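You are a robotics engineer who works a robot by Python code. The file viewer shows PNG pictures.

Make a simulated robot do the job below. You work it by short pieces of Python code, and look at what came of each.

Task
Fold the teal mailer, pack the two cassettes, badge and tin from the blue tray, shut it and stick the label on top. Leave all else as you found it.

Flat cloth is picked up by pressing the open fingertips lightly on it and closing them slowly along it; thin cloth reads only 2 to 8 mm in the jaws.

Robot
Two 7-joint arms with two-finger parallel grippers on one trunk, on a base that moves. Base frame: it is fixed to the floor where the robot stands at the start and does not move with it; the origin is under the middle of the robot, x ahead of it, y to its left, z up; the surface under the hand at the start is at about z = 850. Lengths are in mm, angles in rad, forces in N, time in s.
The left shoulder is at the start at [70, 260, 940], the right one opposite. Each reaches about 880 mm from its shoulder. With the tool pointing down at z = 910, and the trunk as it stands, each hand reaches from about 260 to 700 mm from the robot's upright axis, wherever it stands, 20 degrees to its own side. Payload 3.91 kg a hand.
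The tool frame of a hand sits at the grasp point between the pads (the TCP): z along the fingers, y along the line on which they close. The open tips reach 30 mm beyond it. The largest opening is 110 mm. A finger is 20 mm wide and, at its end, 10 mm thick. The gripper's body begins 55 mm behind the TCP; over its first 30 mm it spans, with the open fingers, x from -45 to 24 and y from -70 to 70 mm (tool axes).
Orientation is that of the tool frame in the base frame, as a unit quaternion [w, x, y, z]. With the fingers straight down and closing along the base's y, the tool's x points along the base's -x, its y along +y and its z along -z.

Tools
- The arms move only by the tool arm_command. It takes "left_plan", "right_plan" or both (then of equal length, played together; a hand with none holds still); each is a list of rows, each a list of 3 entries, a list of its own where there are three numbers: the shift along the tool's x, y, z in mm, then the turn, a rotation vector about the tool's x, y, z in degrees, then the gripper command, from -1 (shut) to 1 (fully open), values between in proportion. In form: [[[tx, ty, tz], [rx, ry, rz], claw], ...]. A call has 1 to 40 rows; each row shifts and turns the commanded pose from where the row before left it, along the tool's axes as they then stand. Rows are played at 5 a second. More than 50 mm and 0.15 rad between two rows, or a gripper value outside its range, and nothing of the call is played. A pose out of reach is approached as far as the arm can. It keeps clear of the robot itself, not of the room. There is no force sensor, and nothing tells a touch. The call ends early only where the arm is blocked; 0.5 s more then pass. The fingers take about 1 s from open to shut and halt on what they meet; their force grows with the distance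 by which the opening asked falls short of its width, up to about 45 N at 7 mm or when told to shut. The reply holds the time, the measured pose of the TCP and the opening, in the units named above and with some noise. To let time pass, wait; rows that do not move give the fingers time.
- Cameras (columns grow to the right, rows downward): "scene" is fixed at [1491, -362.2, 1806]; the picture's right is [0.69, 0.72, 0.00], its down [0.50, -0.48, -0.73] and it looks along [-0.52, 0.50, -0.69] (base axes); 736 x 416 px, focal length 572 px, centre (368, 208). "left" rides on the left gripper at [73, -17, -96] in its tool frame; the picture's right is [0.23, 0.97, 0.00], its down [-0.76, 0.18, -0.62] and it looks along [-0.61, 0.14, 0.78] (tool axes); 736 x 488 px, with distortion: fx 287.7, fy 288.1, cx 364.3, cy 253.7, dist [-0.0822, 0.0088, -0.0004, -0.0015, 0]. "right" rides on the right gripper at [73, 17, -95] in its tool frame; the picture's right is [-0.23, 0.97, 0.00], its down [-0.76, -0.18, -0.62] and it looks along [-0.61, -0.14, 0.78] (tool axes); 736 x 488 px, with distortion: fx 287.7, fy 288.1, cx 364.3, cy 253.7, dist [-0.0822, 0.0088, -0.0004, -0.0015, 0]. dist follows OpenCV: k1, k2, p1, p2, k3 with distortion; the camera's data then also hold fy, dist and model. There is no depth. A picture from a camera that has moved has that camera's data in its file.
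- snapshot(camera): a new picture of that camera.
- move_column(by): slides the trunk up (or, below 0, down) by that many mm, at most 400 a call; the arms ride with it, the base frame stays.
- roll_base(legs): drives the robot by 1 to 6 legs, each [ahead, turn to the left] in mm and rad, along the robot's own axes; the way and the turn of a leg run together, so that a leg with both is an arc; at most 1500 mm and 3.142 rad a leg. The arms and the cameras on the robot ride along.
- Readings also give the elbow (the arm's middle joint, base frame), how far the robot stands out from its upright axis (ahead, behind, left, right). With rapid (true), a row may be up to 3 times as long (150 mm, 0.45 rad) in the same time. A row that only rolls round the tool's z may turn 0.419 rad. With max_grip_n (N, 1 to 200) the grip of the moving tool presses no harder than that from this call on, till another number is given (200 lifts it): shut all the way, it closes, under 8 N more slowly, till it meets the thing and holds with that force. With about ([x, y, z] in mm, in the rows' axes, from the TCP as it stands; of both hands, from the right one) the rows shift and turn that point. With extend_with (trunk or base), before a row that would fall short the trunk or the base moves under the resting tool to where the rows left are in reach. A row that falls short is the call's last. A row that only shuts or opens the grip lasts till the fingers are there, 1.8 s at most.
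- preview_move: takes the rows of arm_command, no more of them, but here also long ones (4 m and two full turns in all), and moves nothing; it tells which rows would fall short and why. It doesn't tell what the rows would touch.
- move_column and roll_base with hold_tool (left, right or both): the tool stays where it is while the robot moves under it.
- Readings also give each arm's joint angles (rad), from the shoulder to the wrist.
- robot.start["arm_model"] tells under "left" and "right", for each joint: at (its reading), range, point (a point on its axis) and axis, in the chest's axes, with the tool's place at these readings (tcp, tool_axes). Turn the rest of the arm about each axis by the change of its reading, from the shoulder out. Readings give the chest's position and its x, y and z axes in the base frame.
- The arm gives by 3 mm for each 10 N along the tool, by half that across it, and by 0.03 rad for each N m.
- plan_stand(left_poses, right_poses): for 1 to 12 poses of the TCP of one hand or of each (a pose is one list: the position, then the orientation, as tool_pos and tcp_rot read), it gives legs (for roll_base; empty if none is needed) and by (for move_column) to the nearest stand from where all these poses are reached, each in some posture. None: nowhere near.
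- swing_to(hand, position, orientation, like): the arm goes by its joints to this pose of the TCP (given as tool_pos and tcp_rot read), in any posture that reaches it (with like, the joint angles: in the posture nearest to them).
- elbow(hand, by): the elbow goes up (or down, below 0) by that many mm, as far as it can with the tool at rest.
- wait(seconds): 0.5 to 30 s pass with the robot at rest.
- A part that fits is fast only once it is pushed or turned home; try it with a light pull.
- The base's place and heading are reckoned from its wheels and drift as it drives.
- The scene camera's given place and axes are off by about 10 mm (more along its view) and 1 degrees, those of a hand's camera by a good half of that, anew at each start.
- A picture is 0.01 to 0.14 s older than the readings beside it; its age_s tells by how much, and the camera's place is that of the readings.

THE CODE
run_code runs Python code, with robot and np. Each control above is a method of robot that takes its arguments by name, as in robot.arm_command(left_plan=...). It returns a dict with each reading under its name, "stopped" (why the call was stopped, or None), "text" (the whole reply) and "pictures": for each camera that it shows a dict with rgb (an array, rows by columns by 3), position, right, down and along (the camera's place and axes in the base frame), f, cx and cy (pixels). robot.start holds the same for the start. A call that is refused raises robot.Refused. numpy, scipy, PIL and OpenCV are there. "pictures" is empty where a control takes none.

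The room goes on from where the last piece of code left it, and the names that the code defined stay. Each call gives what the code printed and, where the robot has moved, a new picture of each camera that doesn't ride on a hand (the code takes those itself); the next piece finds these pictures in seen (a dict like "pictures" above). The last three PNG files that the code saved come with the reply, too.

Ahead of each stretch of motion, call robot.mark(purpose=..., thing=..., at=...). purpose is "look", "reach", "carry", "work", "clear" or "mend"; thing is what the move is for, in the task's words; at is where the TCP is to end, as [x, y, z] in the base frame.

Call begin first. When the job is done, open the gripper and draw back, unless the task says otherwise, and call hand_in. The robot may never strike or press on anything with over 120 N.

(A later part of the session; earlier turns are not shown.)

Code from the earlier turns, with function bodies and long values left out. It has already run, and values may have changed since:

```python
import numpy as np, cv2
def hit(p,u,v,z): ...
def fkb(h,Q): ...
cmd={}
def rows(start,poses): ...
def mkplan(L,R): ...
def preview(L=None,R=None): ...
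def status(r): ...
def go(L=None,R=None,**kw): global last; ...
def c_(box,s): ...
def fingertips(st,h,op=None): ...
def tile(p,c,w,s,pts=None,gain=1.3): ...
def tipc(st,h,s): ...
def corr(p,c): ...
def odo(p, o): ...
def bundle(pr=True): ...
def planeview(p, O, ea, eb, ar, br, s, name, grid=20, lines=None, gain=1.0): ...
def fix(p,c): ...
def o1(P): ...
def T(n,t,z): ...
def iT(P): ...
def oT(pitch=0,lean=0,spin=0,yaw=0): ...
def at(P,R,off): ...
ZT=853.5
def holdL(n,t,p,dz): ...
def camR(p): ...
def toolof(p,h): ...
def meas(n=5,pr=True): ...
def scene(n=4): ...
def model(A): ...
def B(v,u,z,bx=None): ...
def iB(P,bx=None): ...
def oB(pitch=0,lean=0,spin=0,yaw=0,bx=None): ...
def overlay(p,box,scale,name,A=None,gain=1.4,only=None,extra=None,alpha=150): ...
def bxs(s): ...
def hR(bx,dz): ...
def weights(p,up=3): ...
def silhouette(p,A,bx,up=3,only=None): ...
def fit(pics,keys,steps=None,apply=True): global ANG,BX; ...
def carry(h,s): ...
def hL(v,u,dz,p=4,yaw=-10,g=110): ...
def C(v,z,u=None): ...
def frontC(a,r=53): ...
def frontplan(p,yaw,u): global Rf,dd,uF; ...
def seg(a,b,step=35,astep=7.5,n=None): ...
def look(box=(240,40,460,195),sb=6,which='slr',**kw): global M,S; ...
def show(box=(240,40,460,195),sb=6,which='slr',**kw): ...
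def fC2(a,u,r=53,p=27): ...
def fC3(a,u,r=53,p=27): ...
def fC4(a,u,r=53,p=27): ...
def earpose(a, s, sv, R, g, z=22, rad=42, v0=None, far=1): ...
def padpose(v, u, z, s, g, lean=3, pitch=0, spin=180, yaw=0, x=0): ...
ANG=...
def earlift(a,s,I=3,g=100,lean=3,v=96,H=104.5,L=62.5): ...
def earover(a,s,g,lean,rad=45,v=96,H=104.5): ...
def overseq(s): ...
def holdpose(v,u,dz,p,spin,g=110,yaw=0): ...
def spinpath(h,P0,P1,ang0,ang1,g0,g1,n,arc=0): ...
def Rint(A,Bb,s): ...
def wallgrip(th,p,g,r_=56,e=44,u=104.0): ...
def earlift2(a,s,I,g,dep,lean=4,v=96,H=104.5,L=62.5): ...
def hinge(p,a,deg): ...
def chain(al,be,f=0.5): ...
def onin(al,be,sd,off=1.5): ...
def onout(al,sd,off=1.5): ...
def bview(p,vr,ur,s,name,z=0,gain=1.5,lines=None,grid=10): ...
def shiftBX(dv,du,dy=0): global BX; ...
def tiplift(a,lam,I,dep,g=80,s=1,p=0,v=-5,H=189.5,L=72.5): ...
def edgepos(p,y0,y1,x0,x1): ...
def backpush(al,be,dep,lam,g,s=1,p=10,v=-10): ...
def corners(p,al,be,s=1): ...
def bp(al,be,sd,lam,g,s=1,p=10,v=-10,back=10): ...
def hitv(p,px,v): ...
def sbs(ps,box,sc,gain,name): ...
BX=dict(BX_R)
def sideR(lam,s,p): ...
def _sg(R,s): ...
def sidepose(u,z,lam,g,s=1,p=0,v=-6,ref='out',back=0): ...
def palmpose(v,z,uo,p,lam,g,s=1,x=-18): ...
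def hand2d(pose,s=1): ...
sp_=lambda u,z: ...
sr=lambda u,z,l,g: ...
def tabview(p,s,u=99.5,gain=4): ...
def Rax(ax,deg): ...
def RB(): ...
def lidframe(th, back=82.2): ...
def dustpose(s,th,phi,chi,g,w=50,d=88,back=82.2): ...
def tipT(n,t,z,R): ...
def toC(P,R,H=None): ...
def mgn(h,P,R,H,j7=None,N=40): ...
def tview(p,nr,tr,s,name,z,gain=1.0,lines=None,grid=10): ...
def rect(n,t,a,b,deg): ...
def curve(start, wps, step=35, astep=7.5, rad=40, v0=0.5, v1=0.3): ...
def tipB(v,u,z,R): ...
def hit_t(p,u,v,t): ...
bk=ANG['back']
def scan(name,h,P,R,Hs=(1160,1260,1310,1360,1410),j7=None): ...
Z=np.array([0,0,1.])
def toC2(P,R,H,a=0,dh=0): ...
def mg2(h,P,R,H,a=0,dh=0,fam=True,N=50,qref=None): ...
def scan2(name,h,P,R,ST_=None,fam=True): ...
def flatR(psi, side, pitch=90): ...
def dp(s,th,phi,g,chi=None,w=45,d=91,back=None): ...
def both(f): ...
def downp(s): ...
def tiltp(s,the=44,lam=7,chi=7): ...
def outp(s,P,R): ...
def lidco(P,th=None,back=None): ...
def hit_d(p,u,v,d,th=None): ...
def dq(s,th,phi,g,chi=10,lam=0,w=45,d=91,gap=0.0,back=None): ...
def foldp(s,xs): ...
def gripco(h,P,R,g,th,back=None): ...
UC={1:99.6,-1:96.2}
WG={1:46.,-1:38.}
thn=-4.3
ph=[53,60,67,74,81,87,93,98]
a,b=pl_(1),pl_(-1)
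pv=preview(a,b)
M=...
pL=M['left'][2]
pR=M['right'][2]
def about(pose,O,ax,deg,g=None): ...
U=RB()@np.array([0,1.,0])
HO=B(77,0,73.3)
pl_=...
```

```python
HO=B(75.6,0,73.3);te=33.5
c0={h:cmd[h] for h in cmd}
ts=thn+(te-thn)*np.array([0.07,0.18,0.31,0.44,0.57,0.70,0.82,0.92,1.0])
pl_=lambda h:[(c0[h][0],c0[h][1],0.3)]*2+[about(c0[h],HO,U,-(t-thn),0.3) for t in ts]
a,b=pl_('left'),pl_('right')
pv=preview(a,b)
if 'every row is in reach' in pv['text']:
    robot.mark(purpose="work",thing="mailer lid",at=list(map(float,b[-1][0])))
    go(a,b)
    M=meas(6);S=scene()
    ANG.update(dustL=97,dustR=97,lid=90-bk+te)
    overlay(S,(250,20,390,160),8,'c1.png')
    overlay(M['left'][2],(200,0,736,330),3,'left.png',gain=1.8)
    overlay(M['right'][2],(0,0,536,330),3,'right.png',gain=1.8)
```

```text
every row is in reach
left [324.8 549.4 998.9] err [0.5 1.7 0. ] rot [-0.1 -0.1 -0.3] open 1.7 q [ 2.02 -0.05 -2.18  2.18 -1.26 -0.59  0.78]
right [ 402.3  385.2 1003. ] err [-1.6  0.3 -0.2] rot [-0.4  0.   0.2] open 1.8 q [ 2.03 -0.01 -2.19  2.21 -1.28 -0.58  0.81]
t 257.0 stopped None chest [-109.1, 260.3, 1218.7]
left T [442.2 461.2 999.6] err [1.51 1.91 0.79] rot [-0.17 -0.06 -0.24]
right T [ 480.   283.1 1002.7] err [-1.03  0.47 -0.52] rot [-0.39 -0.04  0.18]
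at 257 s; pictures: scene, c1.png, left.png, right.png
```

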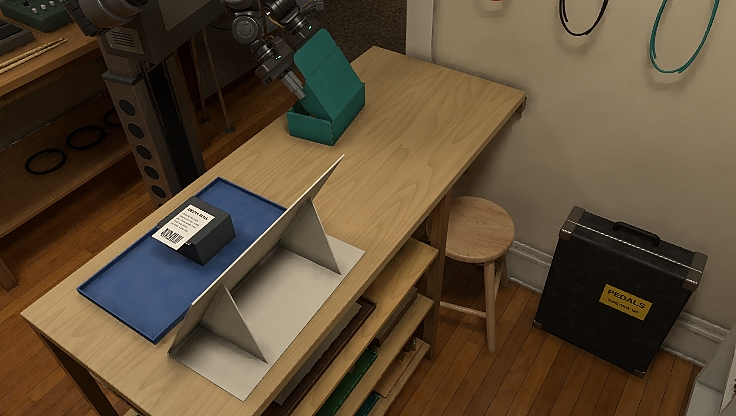

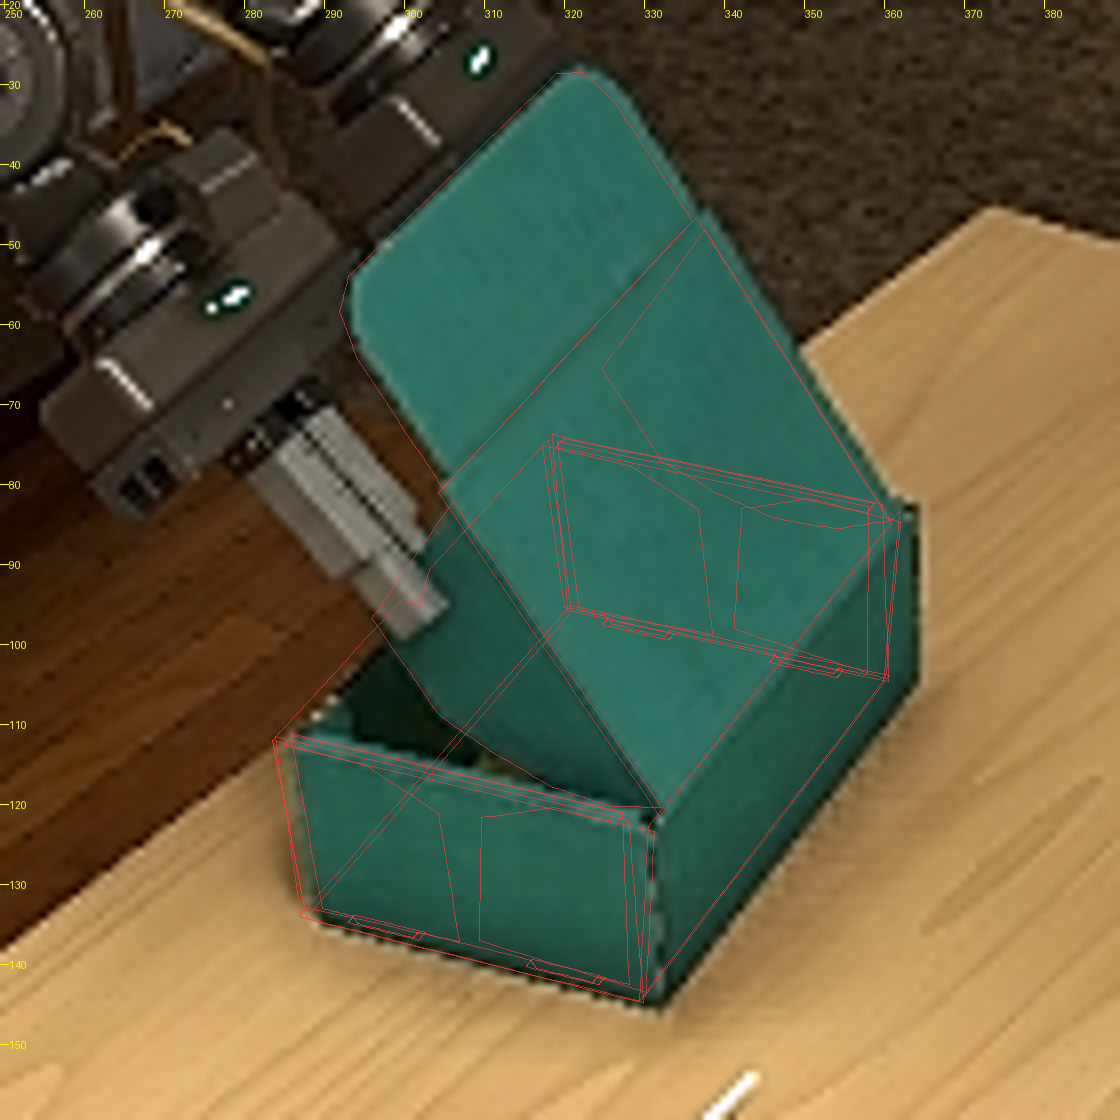

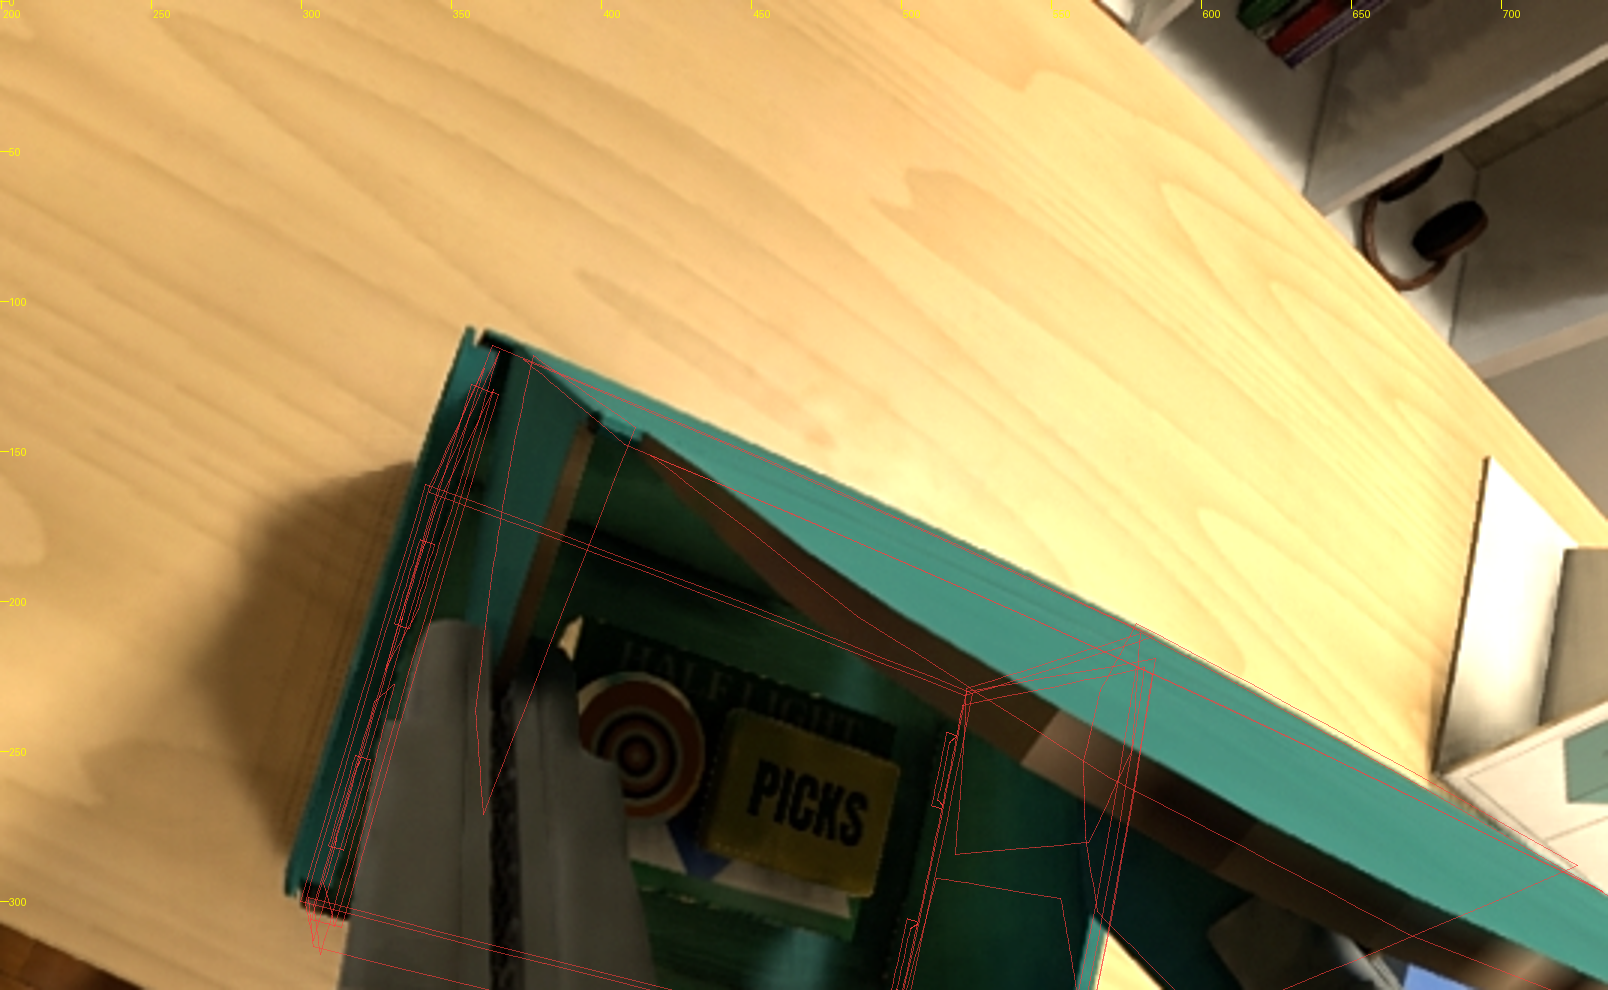

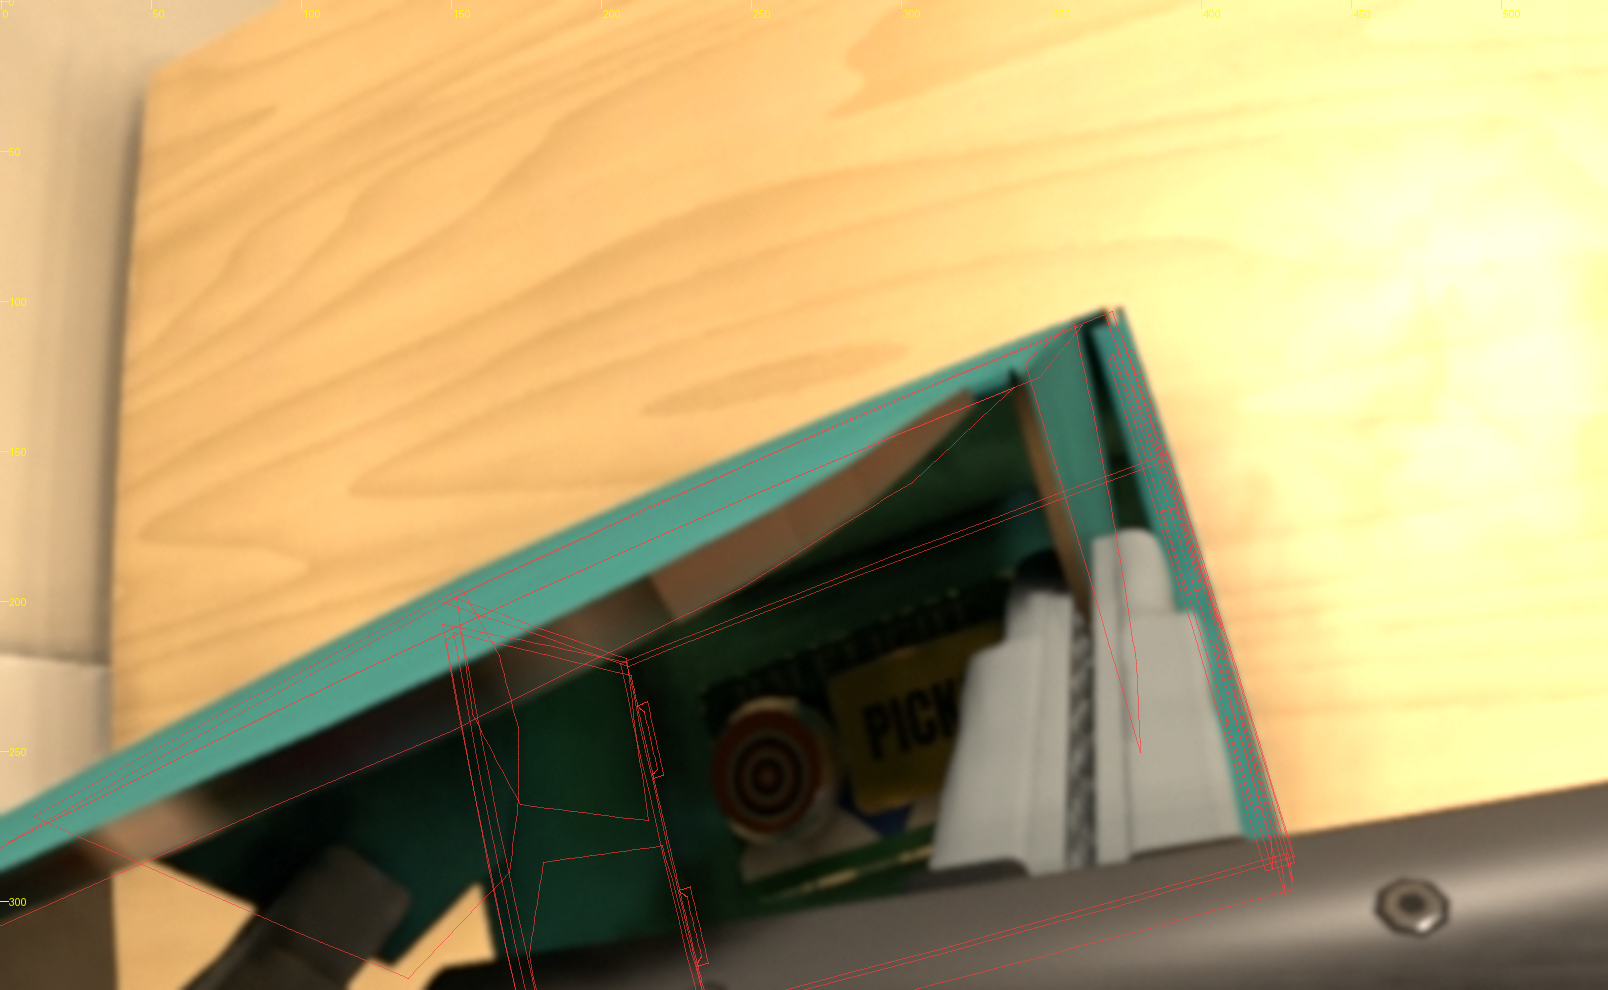

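```python
pL=M['left'][2];pR=M['right'][2]
bxs_=dict(BX)
shiftBX(9,0.8);ANG.update(back=89.5,lid=34);bk=89.5
print('hinge L',iB(hit(pL,362,110,ZT+74.5)).round(1),iB(hit(pL,520,180,ZT+74.5)).round(1),'R',iB(hit(pR,368,102.5,ZT+74.5)).round(1),iB(hit(pR,200,172,ZT+74.5)).round(1))
print('wall L',iB(hit(pL,356,108.5,ZT+74.5)).round(1),iB(hit(pL,295,296,ZT+74.5)).round(1),'R',iB(hit(pR,374,103,ZT+74.5)).round(1),iB(hit(pR,428,276,ZT+74.5)).round(1))
print('L corner',hit_d(pL,400.5,141,129,te),'R corner',hit_d(pR,336,125,129,te))
for h in M: print(h,gripco(h,*cmd[h],te),gripco(h,M[h][0],M[h][1],5,te))
print(iB(HO))
overlay(S,(250,20,390,160),8,'c1.png')
overlay(M['left'][2],(200,50,600,350),4,'left.png',gain=2.5)
overlay(M['right'][2],(100,50,500,350),4,'right.png',gain=2.5)
```

```text
{'n': 498.9549094849597, 't': 377.8931523618514, 'yaw': 10.778627896697596}
hinge L [ 67.2 106.5  74.5] [ 65.8 -30.6  74.5] R [  65.6 -104.4   74.5] [67.4 42.9 74.5]
wall L [ 66.5 110.7  74.5] [-67.1 113.1  74.5] R [  63.5 -108.4   74.5] [ -64.4 -108.1   74.5]
L corner [129.   99.1   1.5] R corner [129.  -94.7   1.4]
left {'d': np.float64(90.5), 'w': np.float64(47.2), 'phi': np.float64(99.7)} {'d': np.float64(90.1), 'w': np.float64(45.0), 'phi': np.float64(98.4)}
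right {'d': np.float64(90.5), 'w': np.float64(39.0), 'phi': np.float64(97.8)} {'d': np.float64(90.6), 'w': np.float64(40.1), 'phi': np.float64(98.4)}
[66.6 -0.8 73.3]
at 257 s; pictures: c1.png, left.png, right.png
```

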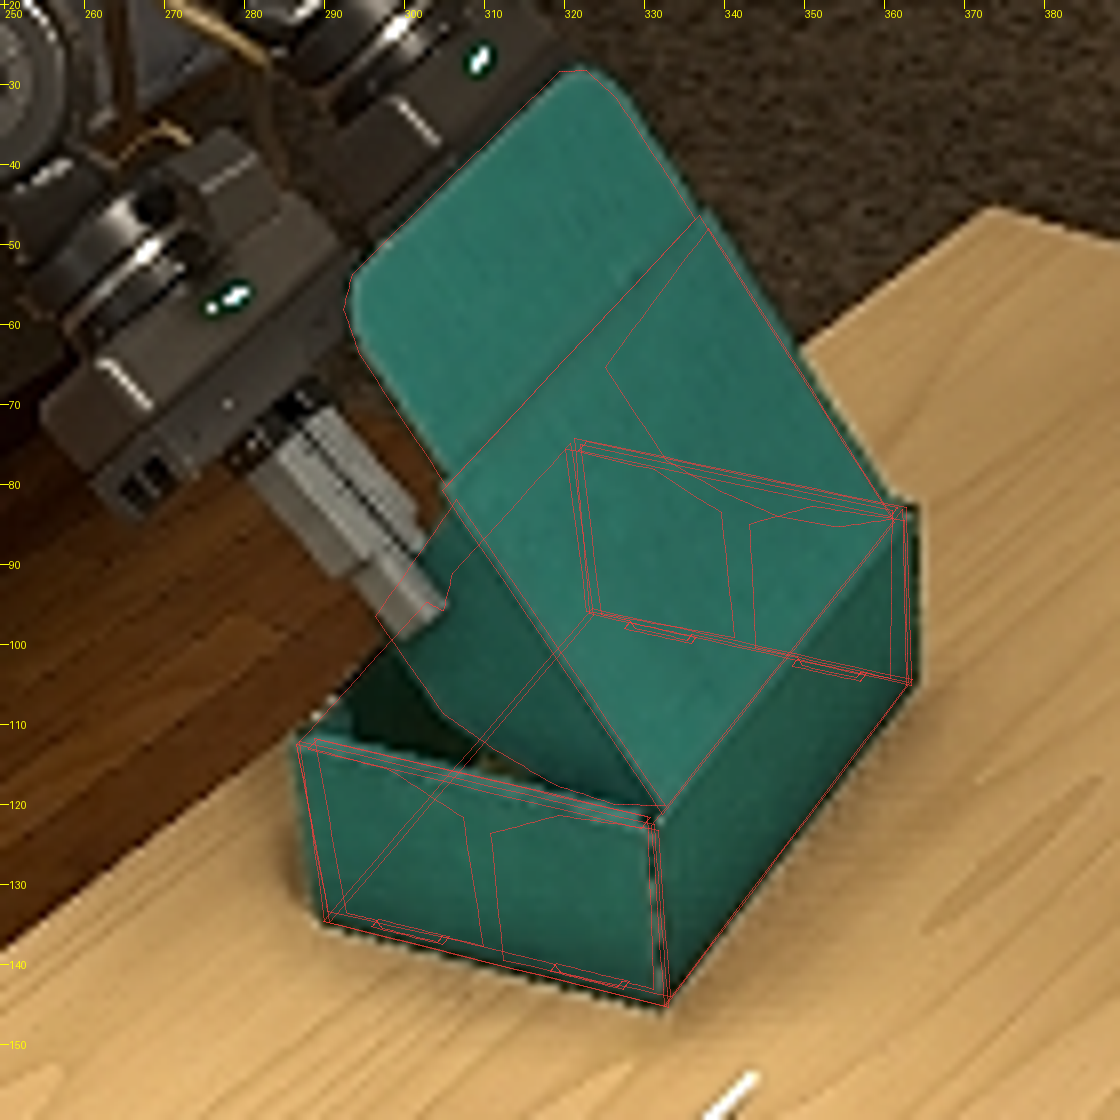

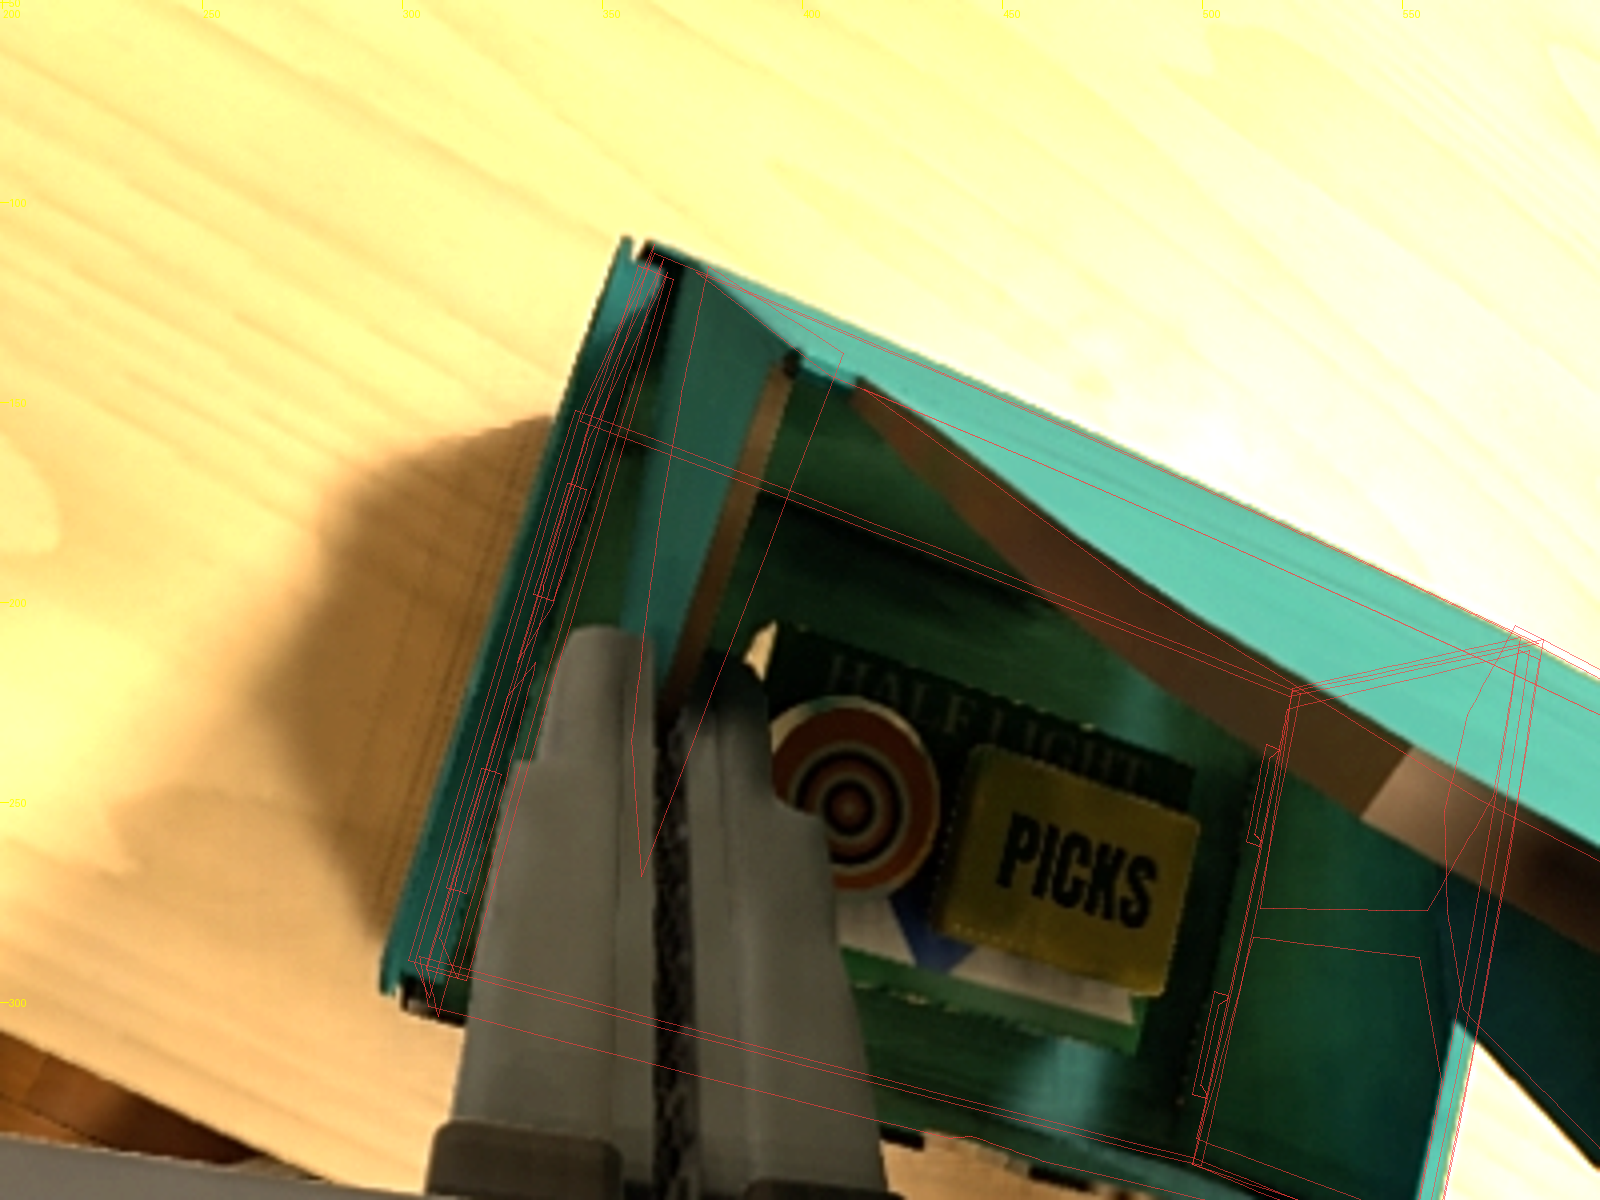

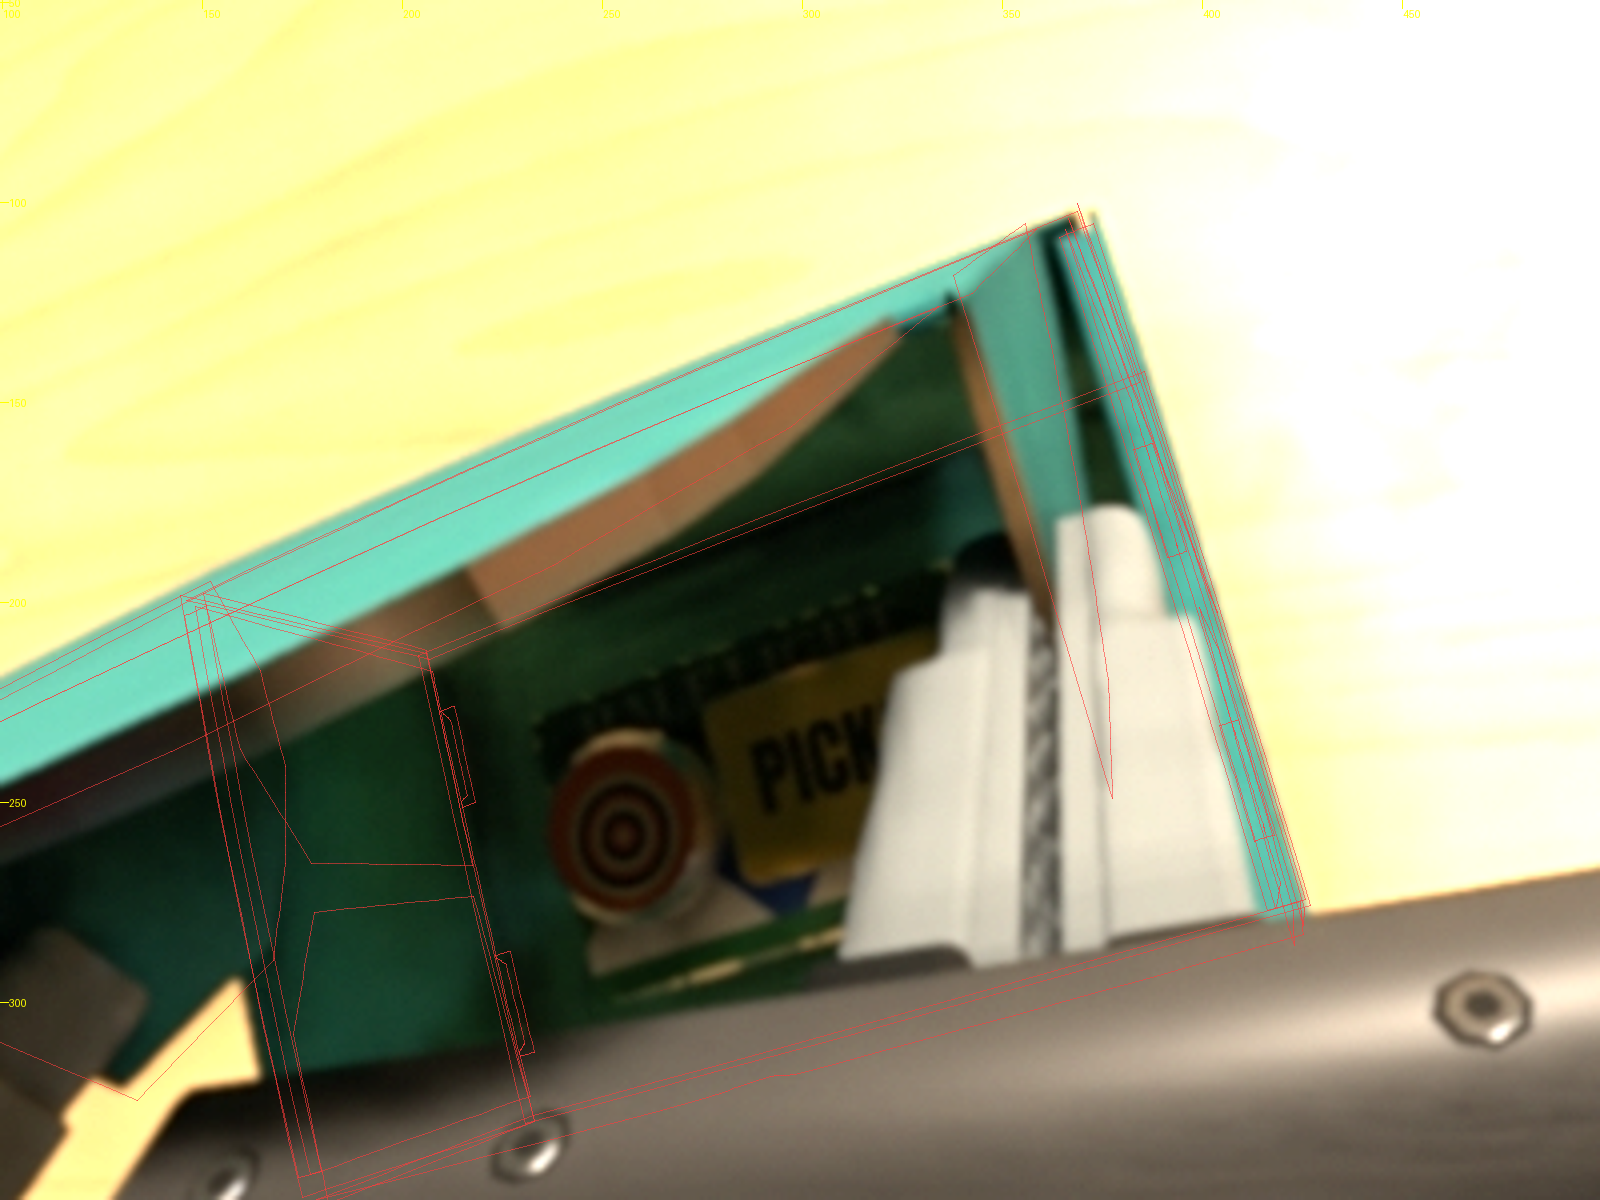

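```python
shiftBX(-0.5,1.2);bk=90.0;ANG.update(back=90,lid=33.5);UC={1:98.3,-1:96.5}
for h in M: print(h,gripco(h,*cmd[h],te))
c1={h:cmd[h] for h in cmd}
def plan2(t2,lam=12):
    xs=[0.0,0.2,0.45,0.7,0.9,1.0]
    a=[dq(1,te+(t2-te)*x,98-4*min(1,0.3+x),9+4*min(1,2*x),10-3*x,lam*min(1,0.25+1.5*x),w=46.5,d=90.5) for x in xs]
    b=[about(c1['right'],HO,U,-(t2-te)*x,0.3) for x in xs]
    # release and leave
    a2=[dq(1,t2,86,18,7,lam,w=46.5,d=90.5,gap=3.5),dq(1,t2,86,18,7,lam,w=50,d=115,gap=3.5)]
    b2=[dq(-1,t2,86,18,10,0,w=39,d=90.5,gap=3.5),dq(-1,t2,86,18,10,0,w=45,d=117,gap=3.5)]
    for l,s in((a2,1),(b2,-1)):
        P,R,g=l[-1];l+=[(P+U*s*45,R,g),(P+U*s*90+Z*10,R,g)]
    return a,b,a2,b2
for t2 in (44,48,52):
    a,b,a2,b2=plan2(t2);print(t2);preview(a+a2,b+b2)
```

```text
{'n': 498.2393130717782, 't': 378.97847340810534, 'yaw': 10.778627896697596}
left {'d': np.float64(89.8), 'w': np.float64(46.2), 'phi': np.float64(99.8)}
right {'d': np.float64(89.8), 'w': np.float64(37.9), 'phi': np.float64(96.6)}
44
right hand would fall short: row 10 (row 10: joint 3, 4, 5 at its end (1 is at the shoulder); short by 47.0 mm and 0.0 rad; another posture of the arm reaches the last pose; with extend_with the robot looks for a place from which the rows are in reach)
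48
right hand would fall short: row 7, 8, 9, 10 (row 7: the arm would meet the robot's body; short by 6.0 mm and 0.209 rad; the last pose is in reach with the trunk moved by 50.0 mm; with extend_with the robot looks for a place from which the rows are in reach)
52
left hand would fall short: row 6, 7, 8, 9, 10 (row 6: joint 3, 5 at its end (1 is at the shoulder); short by 6.0 mm and 0.035 rad; another posture of the arm reaches the last pose; with extend_with the robot looks for a place from which the rows are in reach)
right hand would fall short: row 5, 6, 7, 8, 9, 10 (row 5: joint 2, 5 at its end (1 is at the shoulder); short by 8.0 mm and 0.07 rad; another posture of the arm reaches the last pose; with extend_with the robot looks for a place from which the rows are in reach)
at 257 s; pictures: scene
```

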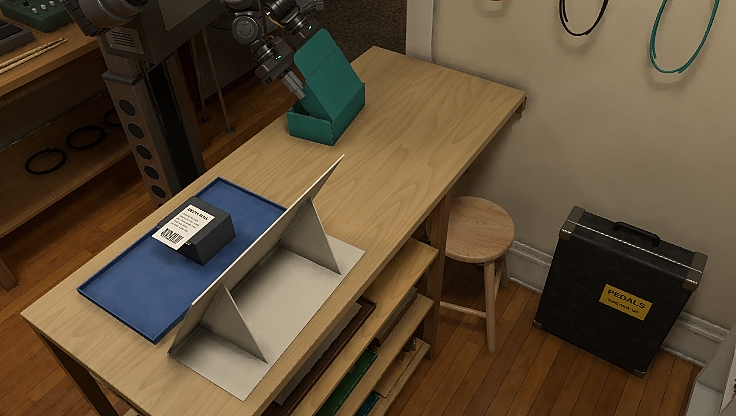

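```python
def plan2(t2,lam=12):
    xs=[0.0,0.2,0.45,0.7,0.9,1.0]
    a=[dq(1,te+(t2-te)*x,98-4*min(1,0.3+x),9+4*min(1,2*x),10-5*x,lam*min(1,0.25+1.5*x),w=46.2,d=90) for x in xs]
    b=[about(c1['right'],HO,U,-(t2-te)*x,0.3) for x in xs]
    a2=[(a[-1][0],a[-1][1],32),dq(1,t2,92,30,0,lam,w=52,d=112,gap=8),dq(1,t2,92,30,-6,lam,w=55,d=122,gap=20)]
    b2=[(b[-1][0],b[-1][1],29),dq(-1,t2,95,29,2,0,w=46,d=112,gap=11),dq(-1,t2,95,29,-6,0,w=52,d=122,gap=22)]
    for l,s in((a2,1),(b2,-1)):
        P,R,g=l[-1];l+=[(P+U*s*35,R,g),(P+U*s*75+Z*5,R,g)]
    return a,b,a2,b2
for t2 in (44,46,48):
    a,b,a2,b2=plan2(t2);print(t2);preview(a+a2,b+b2)
```

```text
44
every row is in reach
46
every row is in reach
48
every row is in reach
at 257 s; pictures: scene
```

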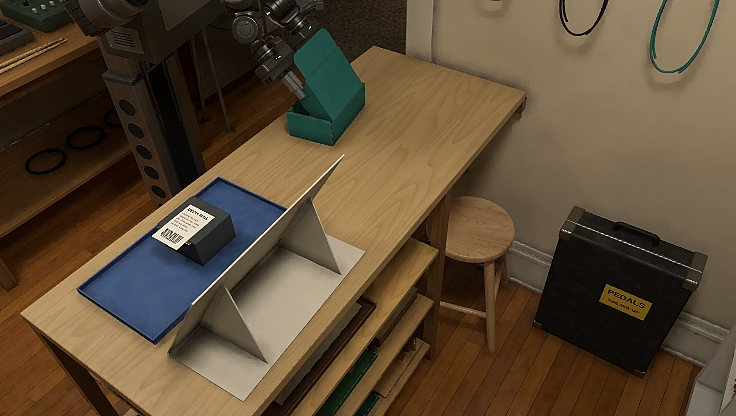

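```python
t2=48;a,b,a2,b2=plan2(t2)
robot.mark(purpose="work",thing="mailer lid",at=list(map(float,b[-1][0])))
go(a+[(a[-1][0],a[-1][1],22),a2[0]],b)
M=meas(6);S=scene()
ANG.update(dustL=87,dustR=97,lid=t2)
overlay(S,(250,20,390,160),8,'c1.png')
overlay(M['left'][2],(200,50,600,350),4,'left.png',gain=2.5)
overlay(M['right'][2],(100,50,500,350),4,'right.png',gain=2.5)
```

```text
left [308.4 547.4 972.4] err [-0.4 -0.5  0.7] rot [ 0.  -0.3 -0.2] open 32.1 q [ 1.9  -0.08 -2.36  2.31 -1.31 -1.09  0.93]
right [389.7 378.4 978.8] err [ 0.3 -0.1  3.5] rot [-0.9  1.4 -0.3] open 1.8 q [ 1.99 -0.39 -2.5   2.29 -1.45 -0.78  1.46]
t 258.6 stopped None chest [-109.1, 260.4, 1218.7]
left T [427.4 464.6 972.7] err [1.77 1.56 0.97] rot [-0.03 -0.23 -0.04]
right T [465.3 278.4 978.4] err [-0.15 -1.26  3.16] rot [-0.45  1.55 -0.35]
at 259 s; pictures: scene, c1.png, left.png, right.png
```

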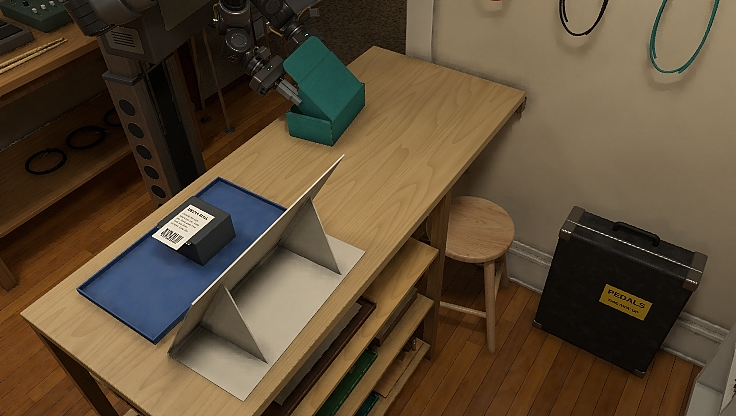

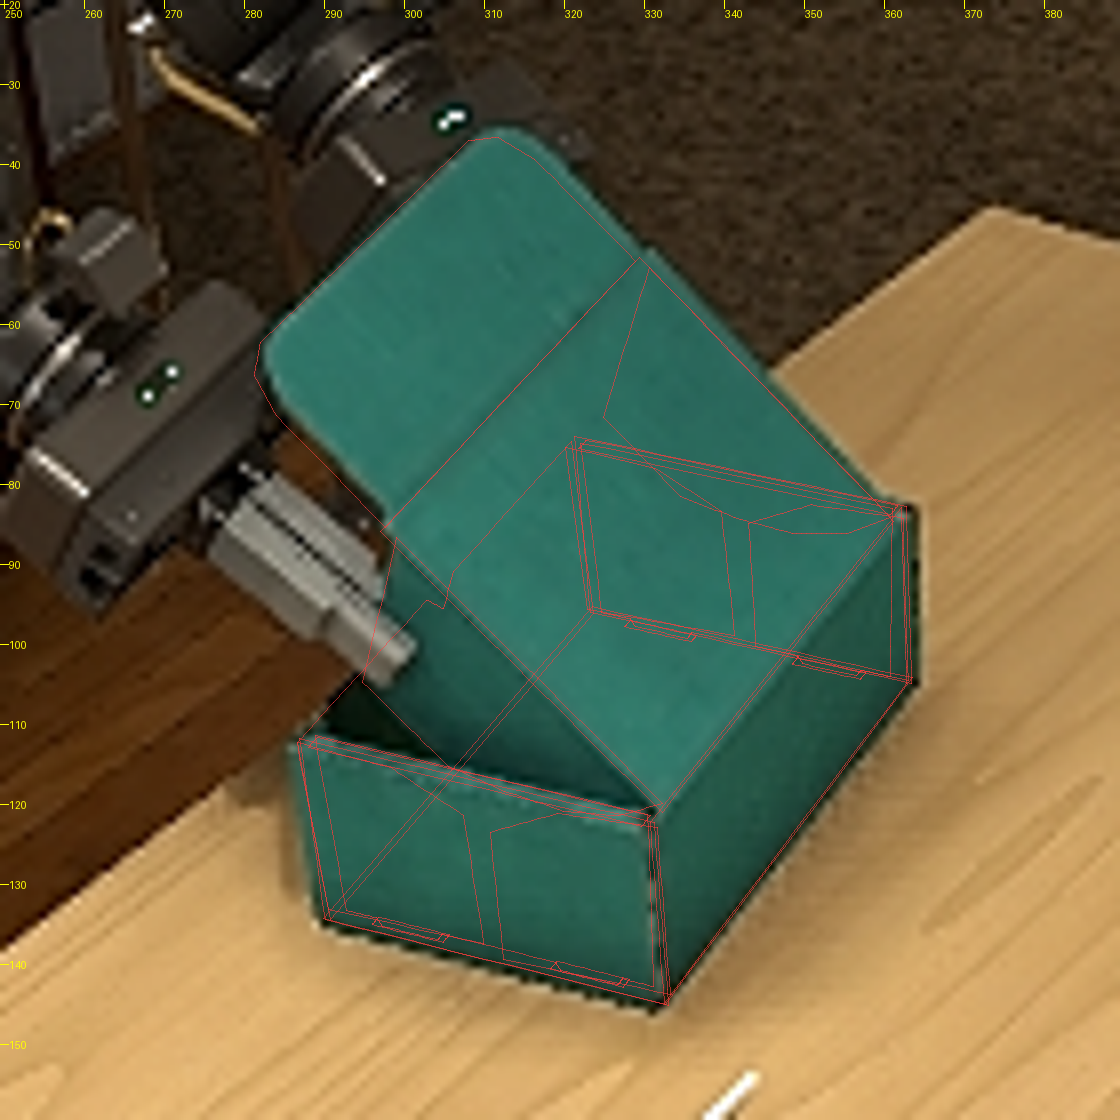

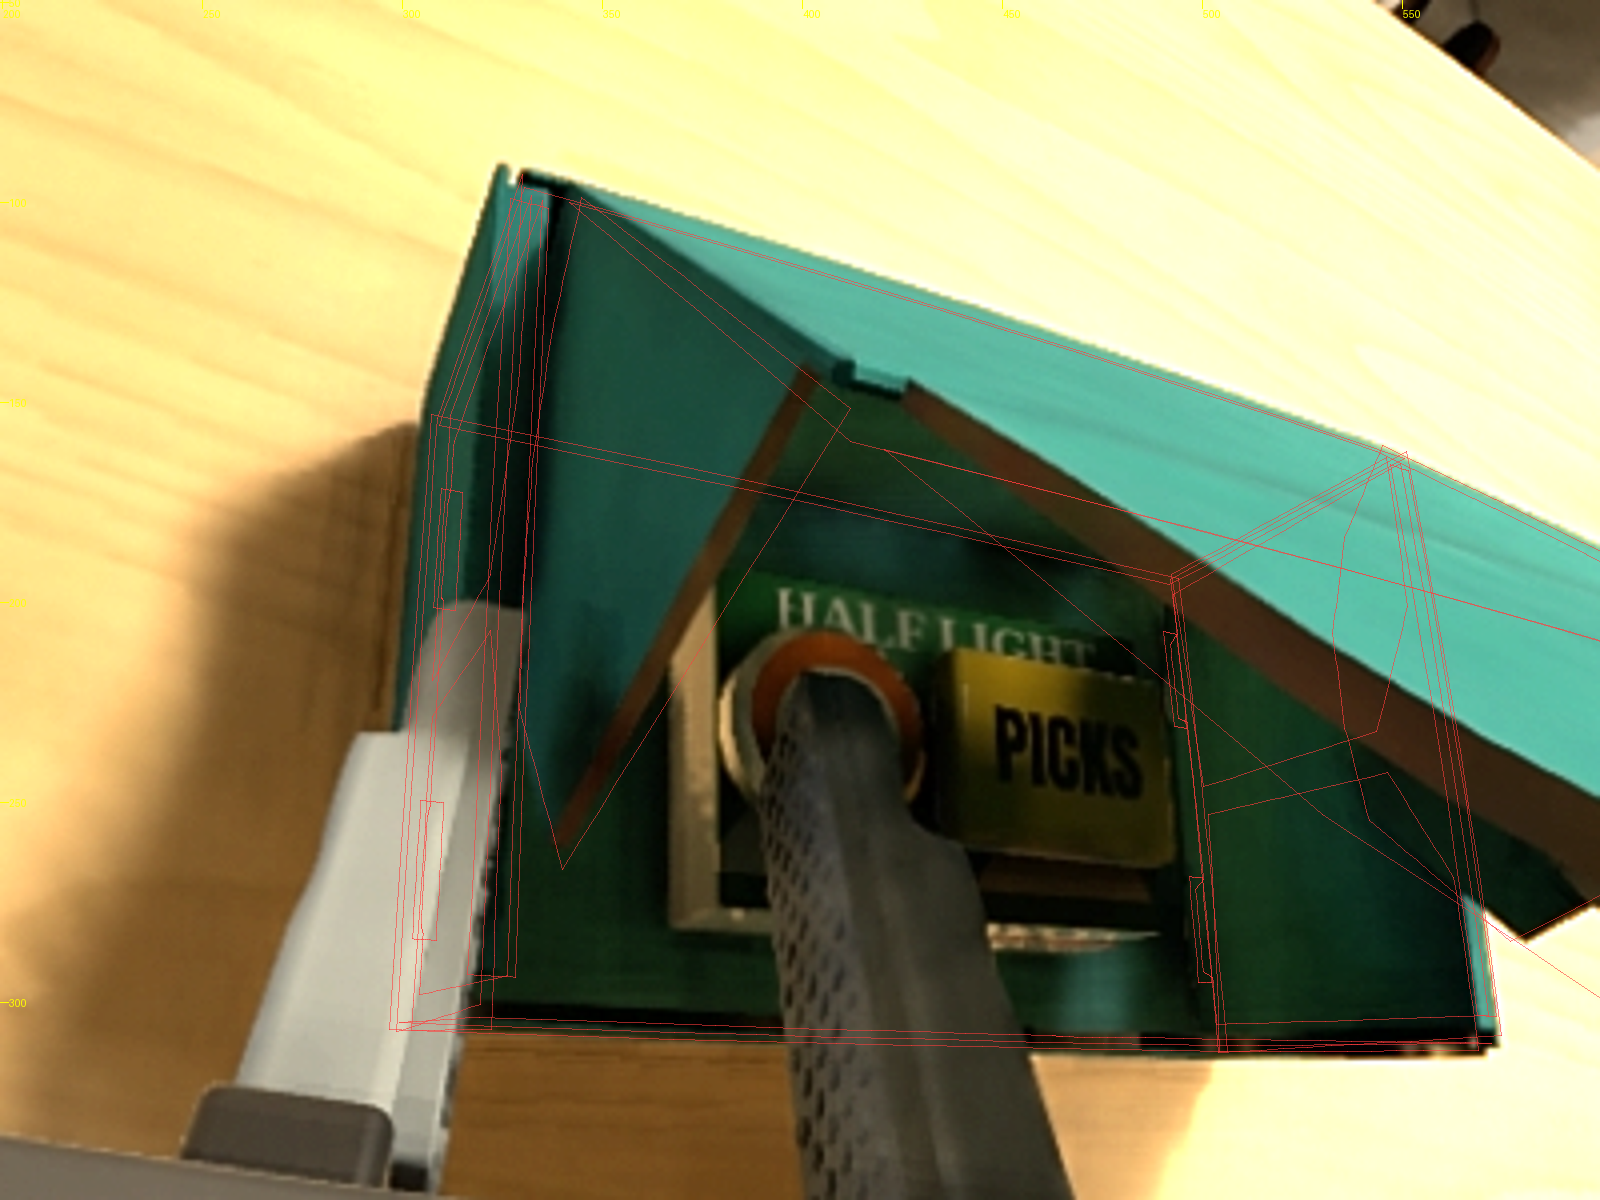

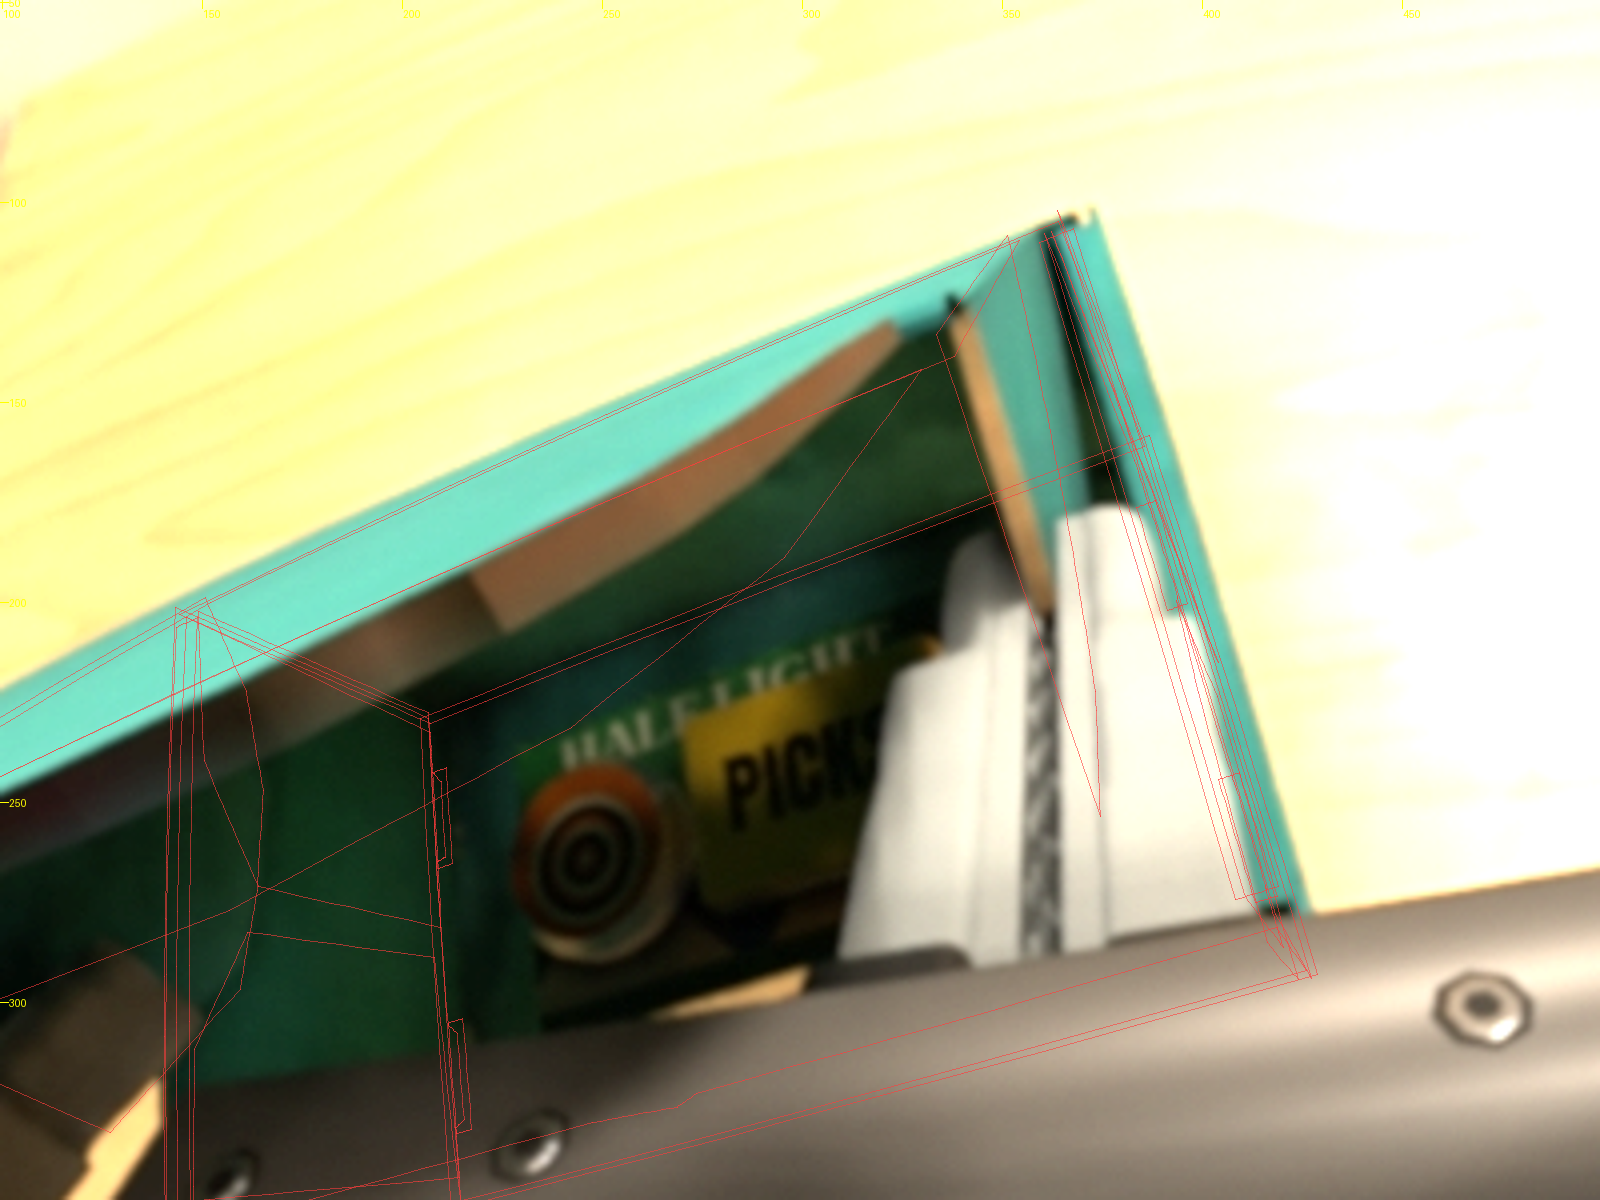

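```python
robot.mark(purpose="clear",thing="mailer lid's side flaps",at=list(map(float,b2[-1][0])))
P,R,_=cmd['right']
go(R=[(P,R,7),(P,R,14),(P,R,21),(P,R,29)])
M=meas(6);S=scene()
ANG.update(dustR=87)
fit([S],['lid'])
overlay(S,(250,20,390,160),8,'c1.png')
overlay(M['left'][2],(200,50,600,350),4,'left.png',gain=2.5)
overlay(M['right'][2],(100,50,500,350),4,'right.png',gain=2.5)
```

```text
left [308.4 547.5 972.4] err [-0.4 -0.4  0.7] rot [ 0.1 -0.2 -0. ] open 32.1 q [ 1.9  -0.09 -2.36  2.31 -1.31 -1.09  0.93]
right [389.9 378.4 979.1] err [ 0.5 -0.1  3.8] rot [-0.6  1.1  0.2] open 28.4 q [ 1.98 -0.39 -2.5   2.29 -1.46 -0.79  1.47]
t 260.4 stopped None chest [-109.2, 260.2, 1218.7]
left T [427.3 464.8 972.7] err [1.7  1.73 1.03] rot [ 0.02 -0.22  0.04]
right T [465.8 278.7 979.1] err [ 0.35 -1.    3.84] rot [-0.35  1.2   0.08]
{'lid': np.float64(20.4)}
at 260 s; pictures: scene, c1.png, left.png, right.png
```

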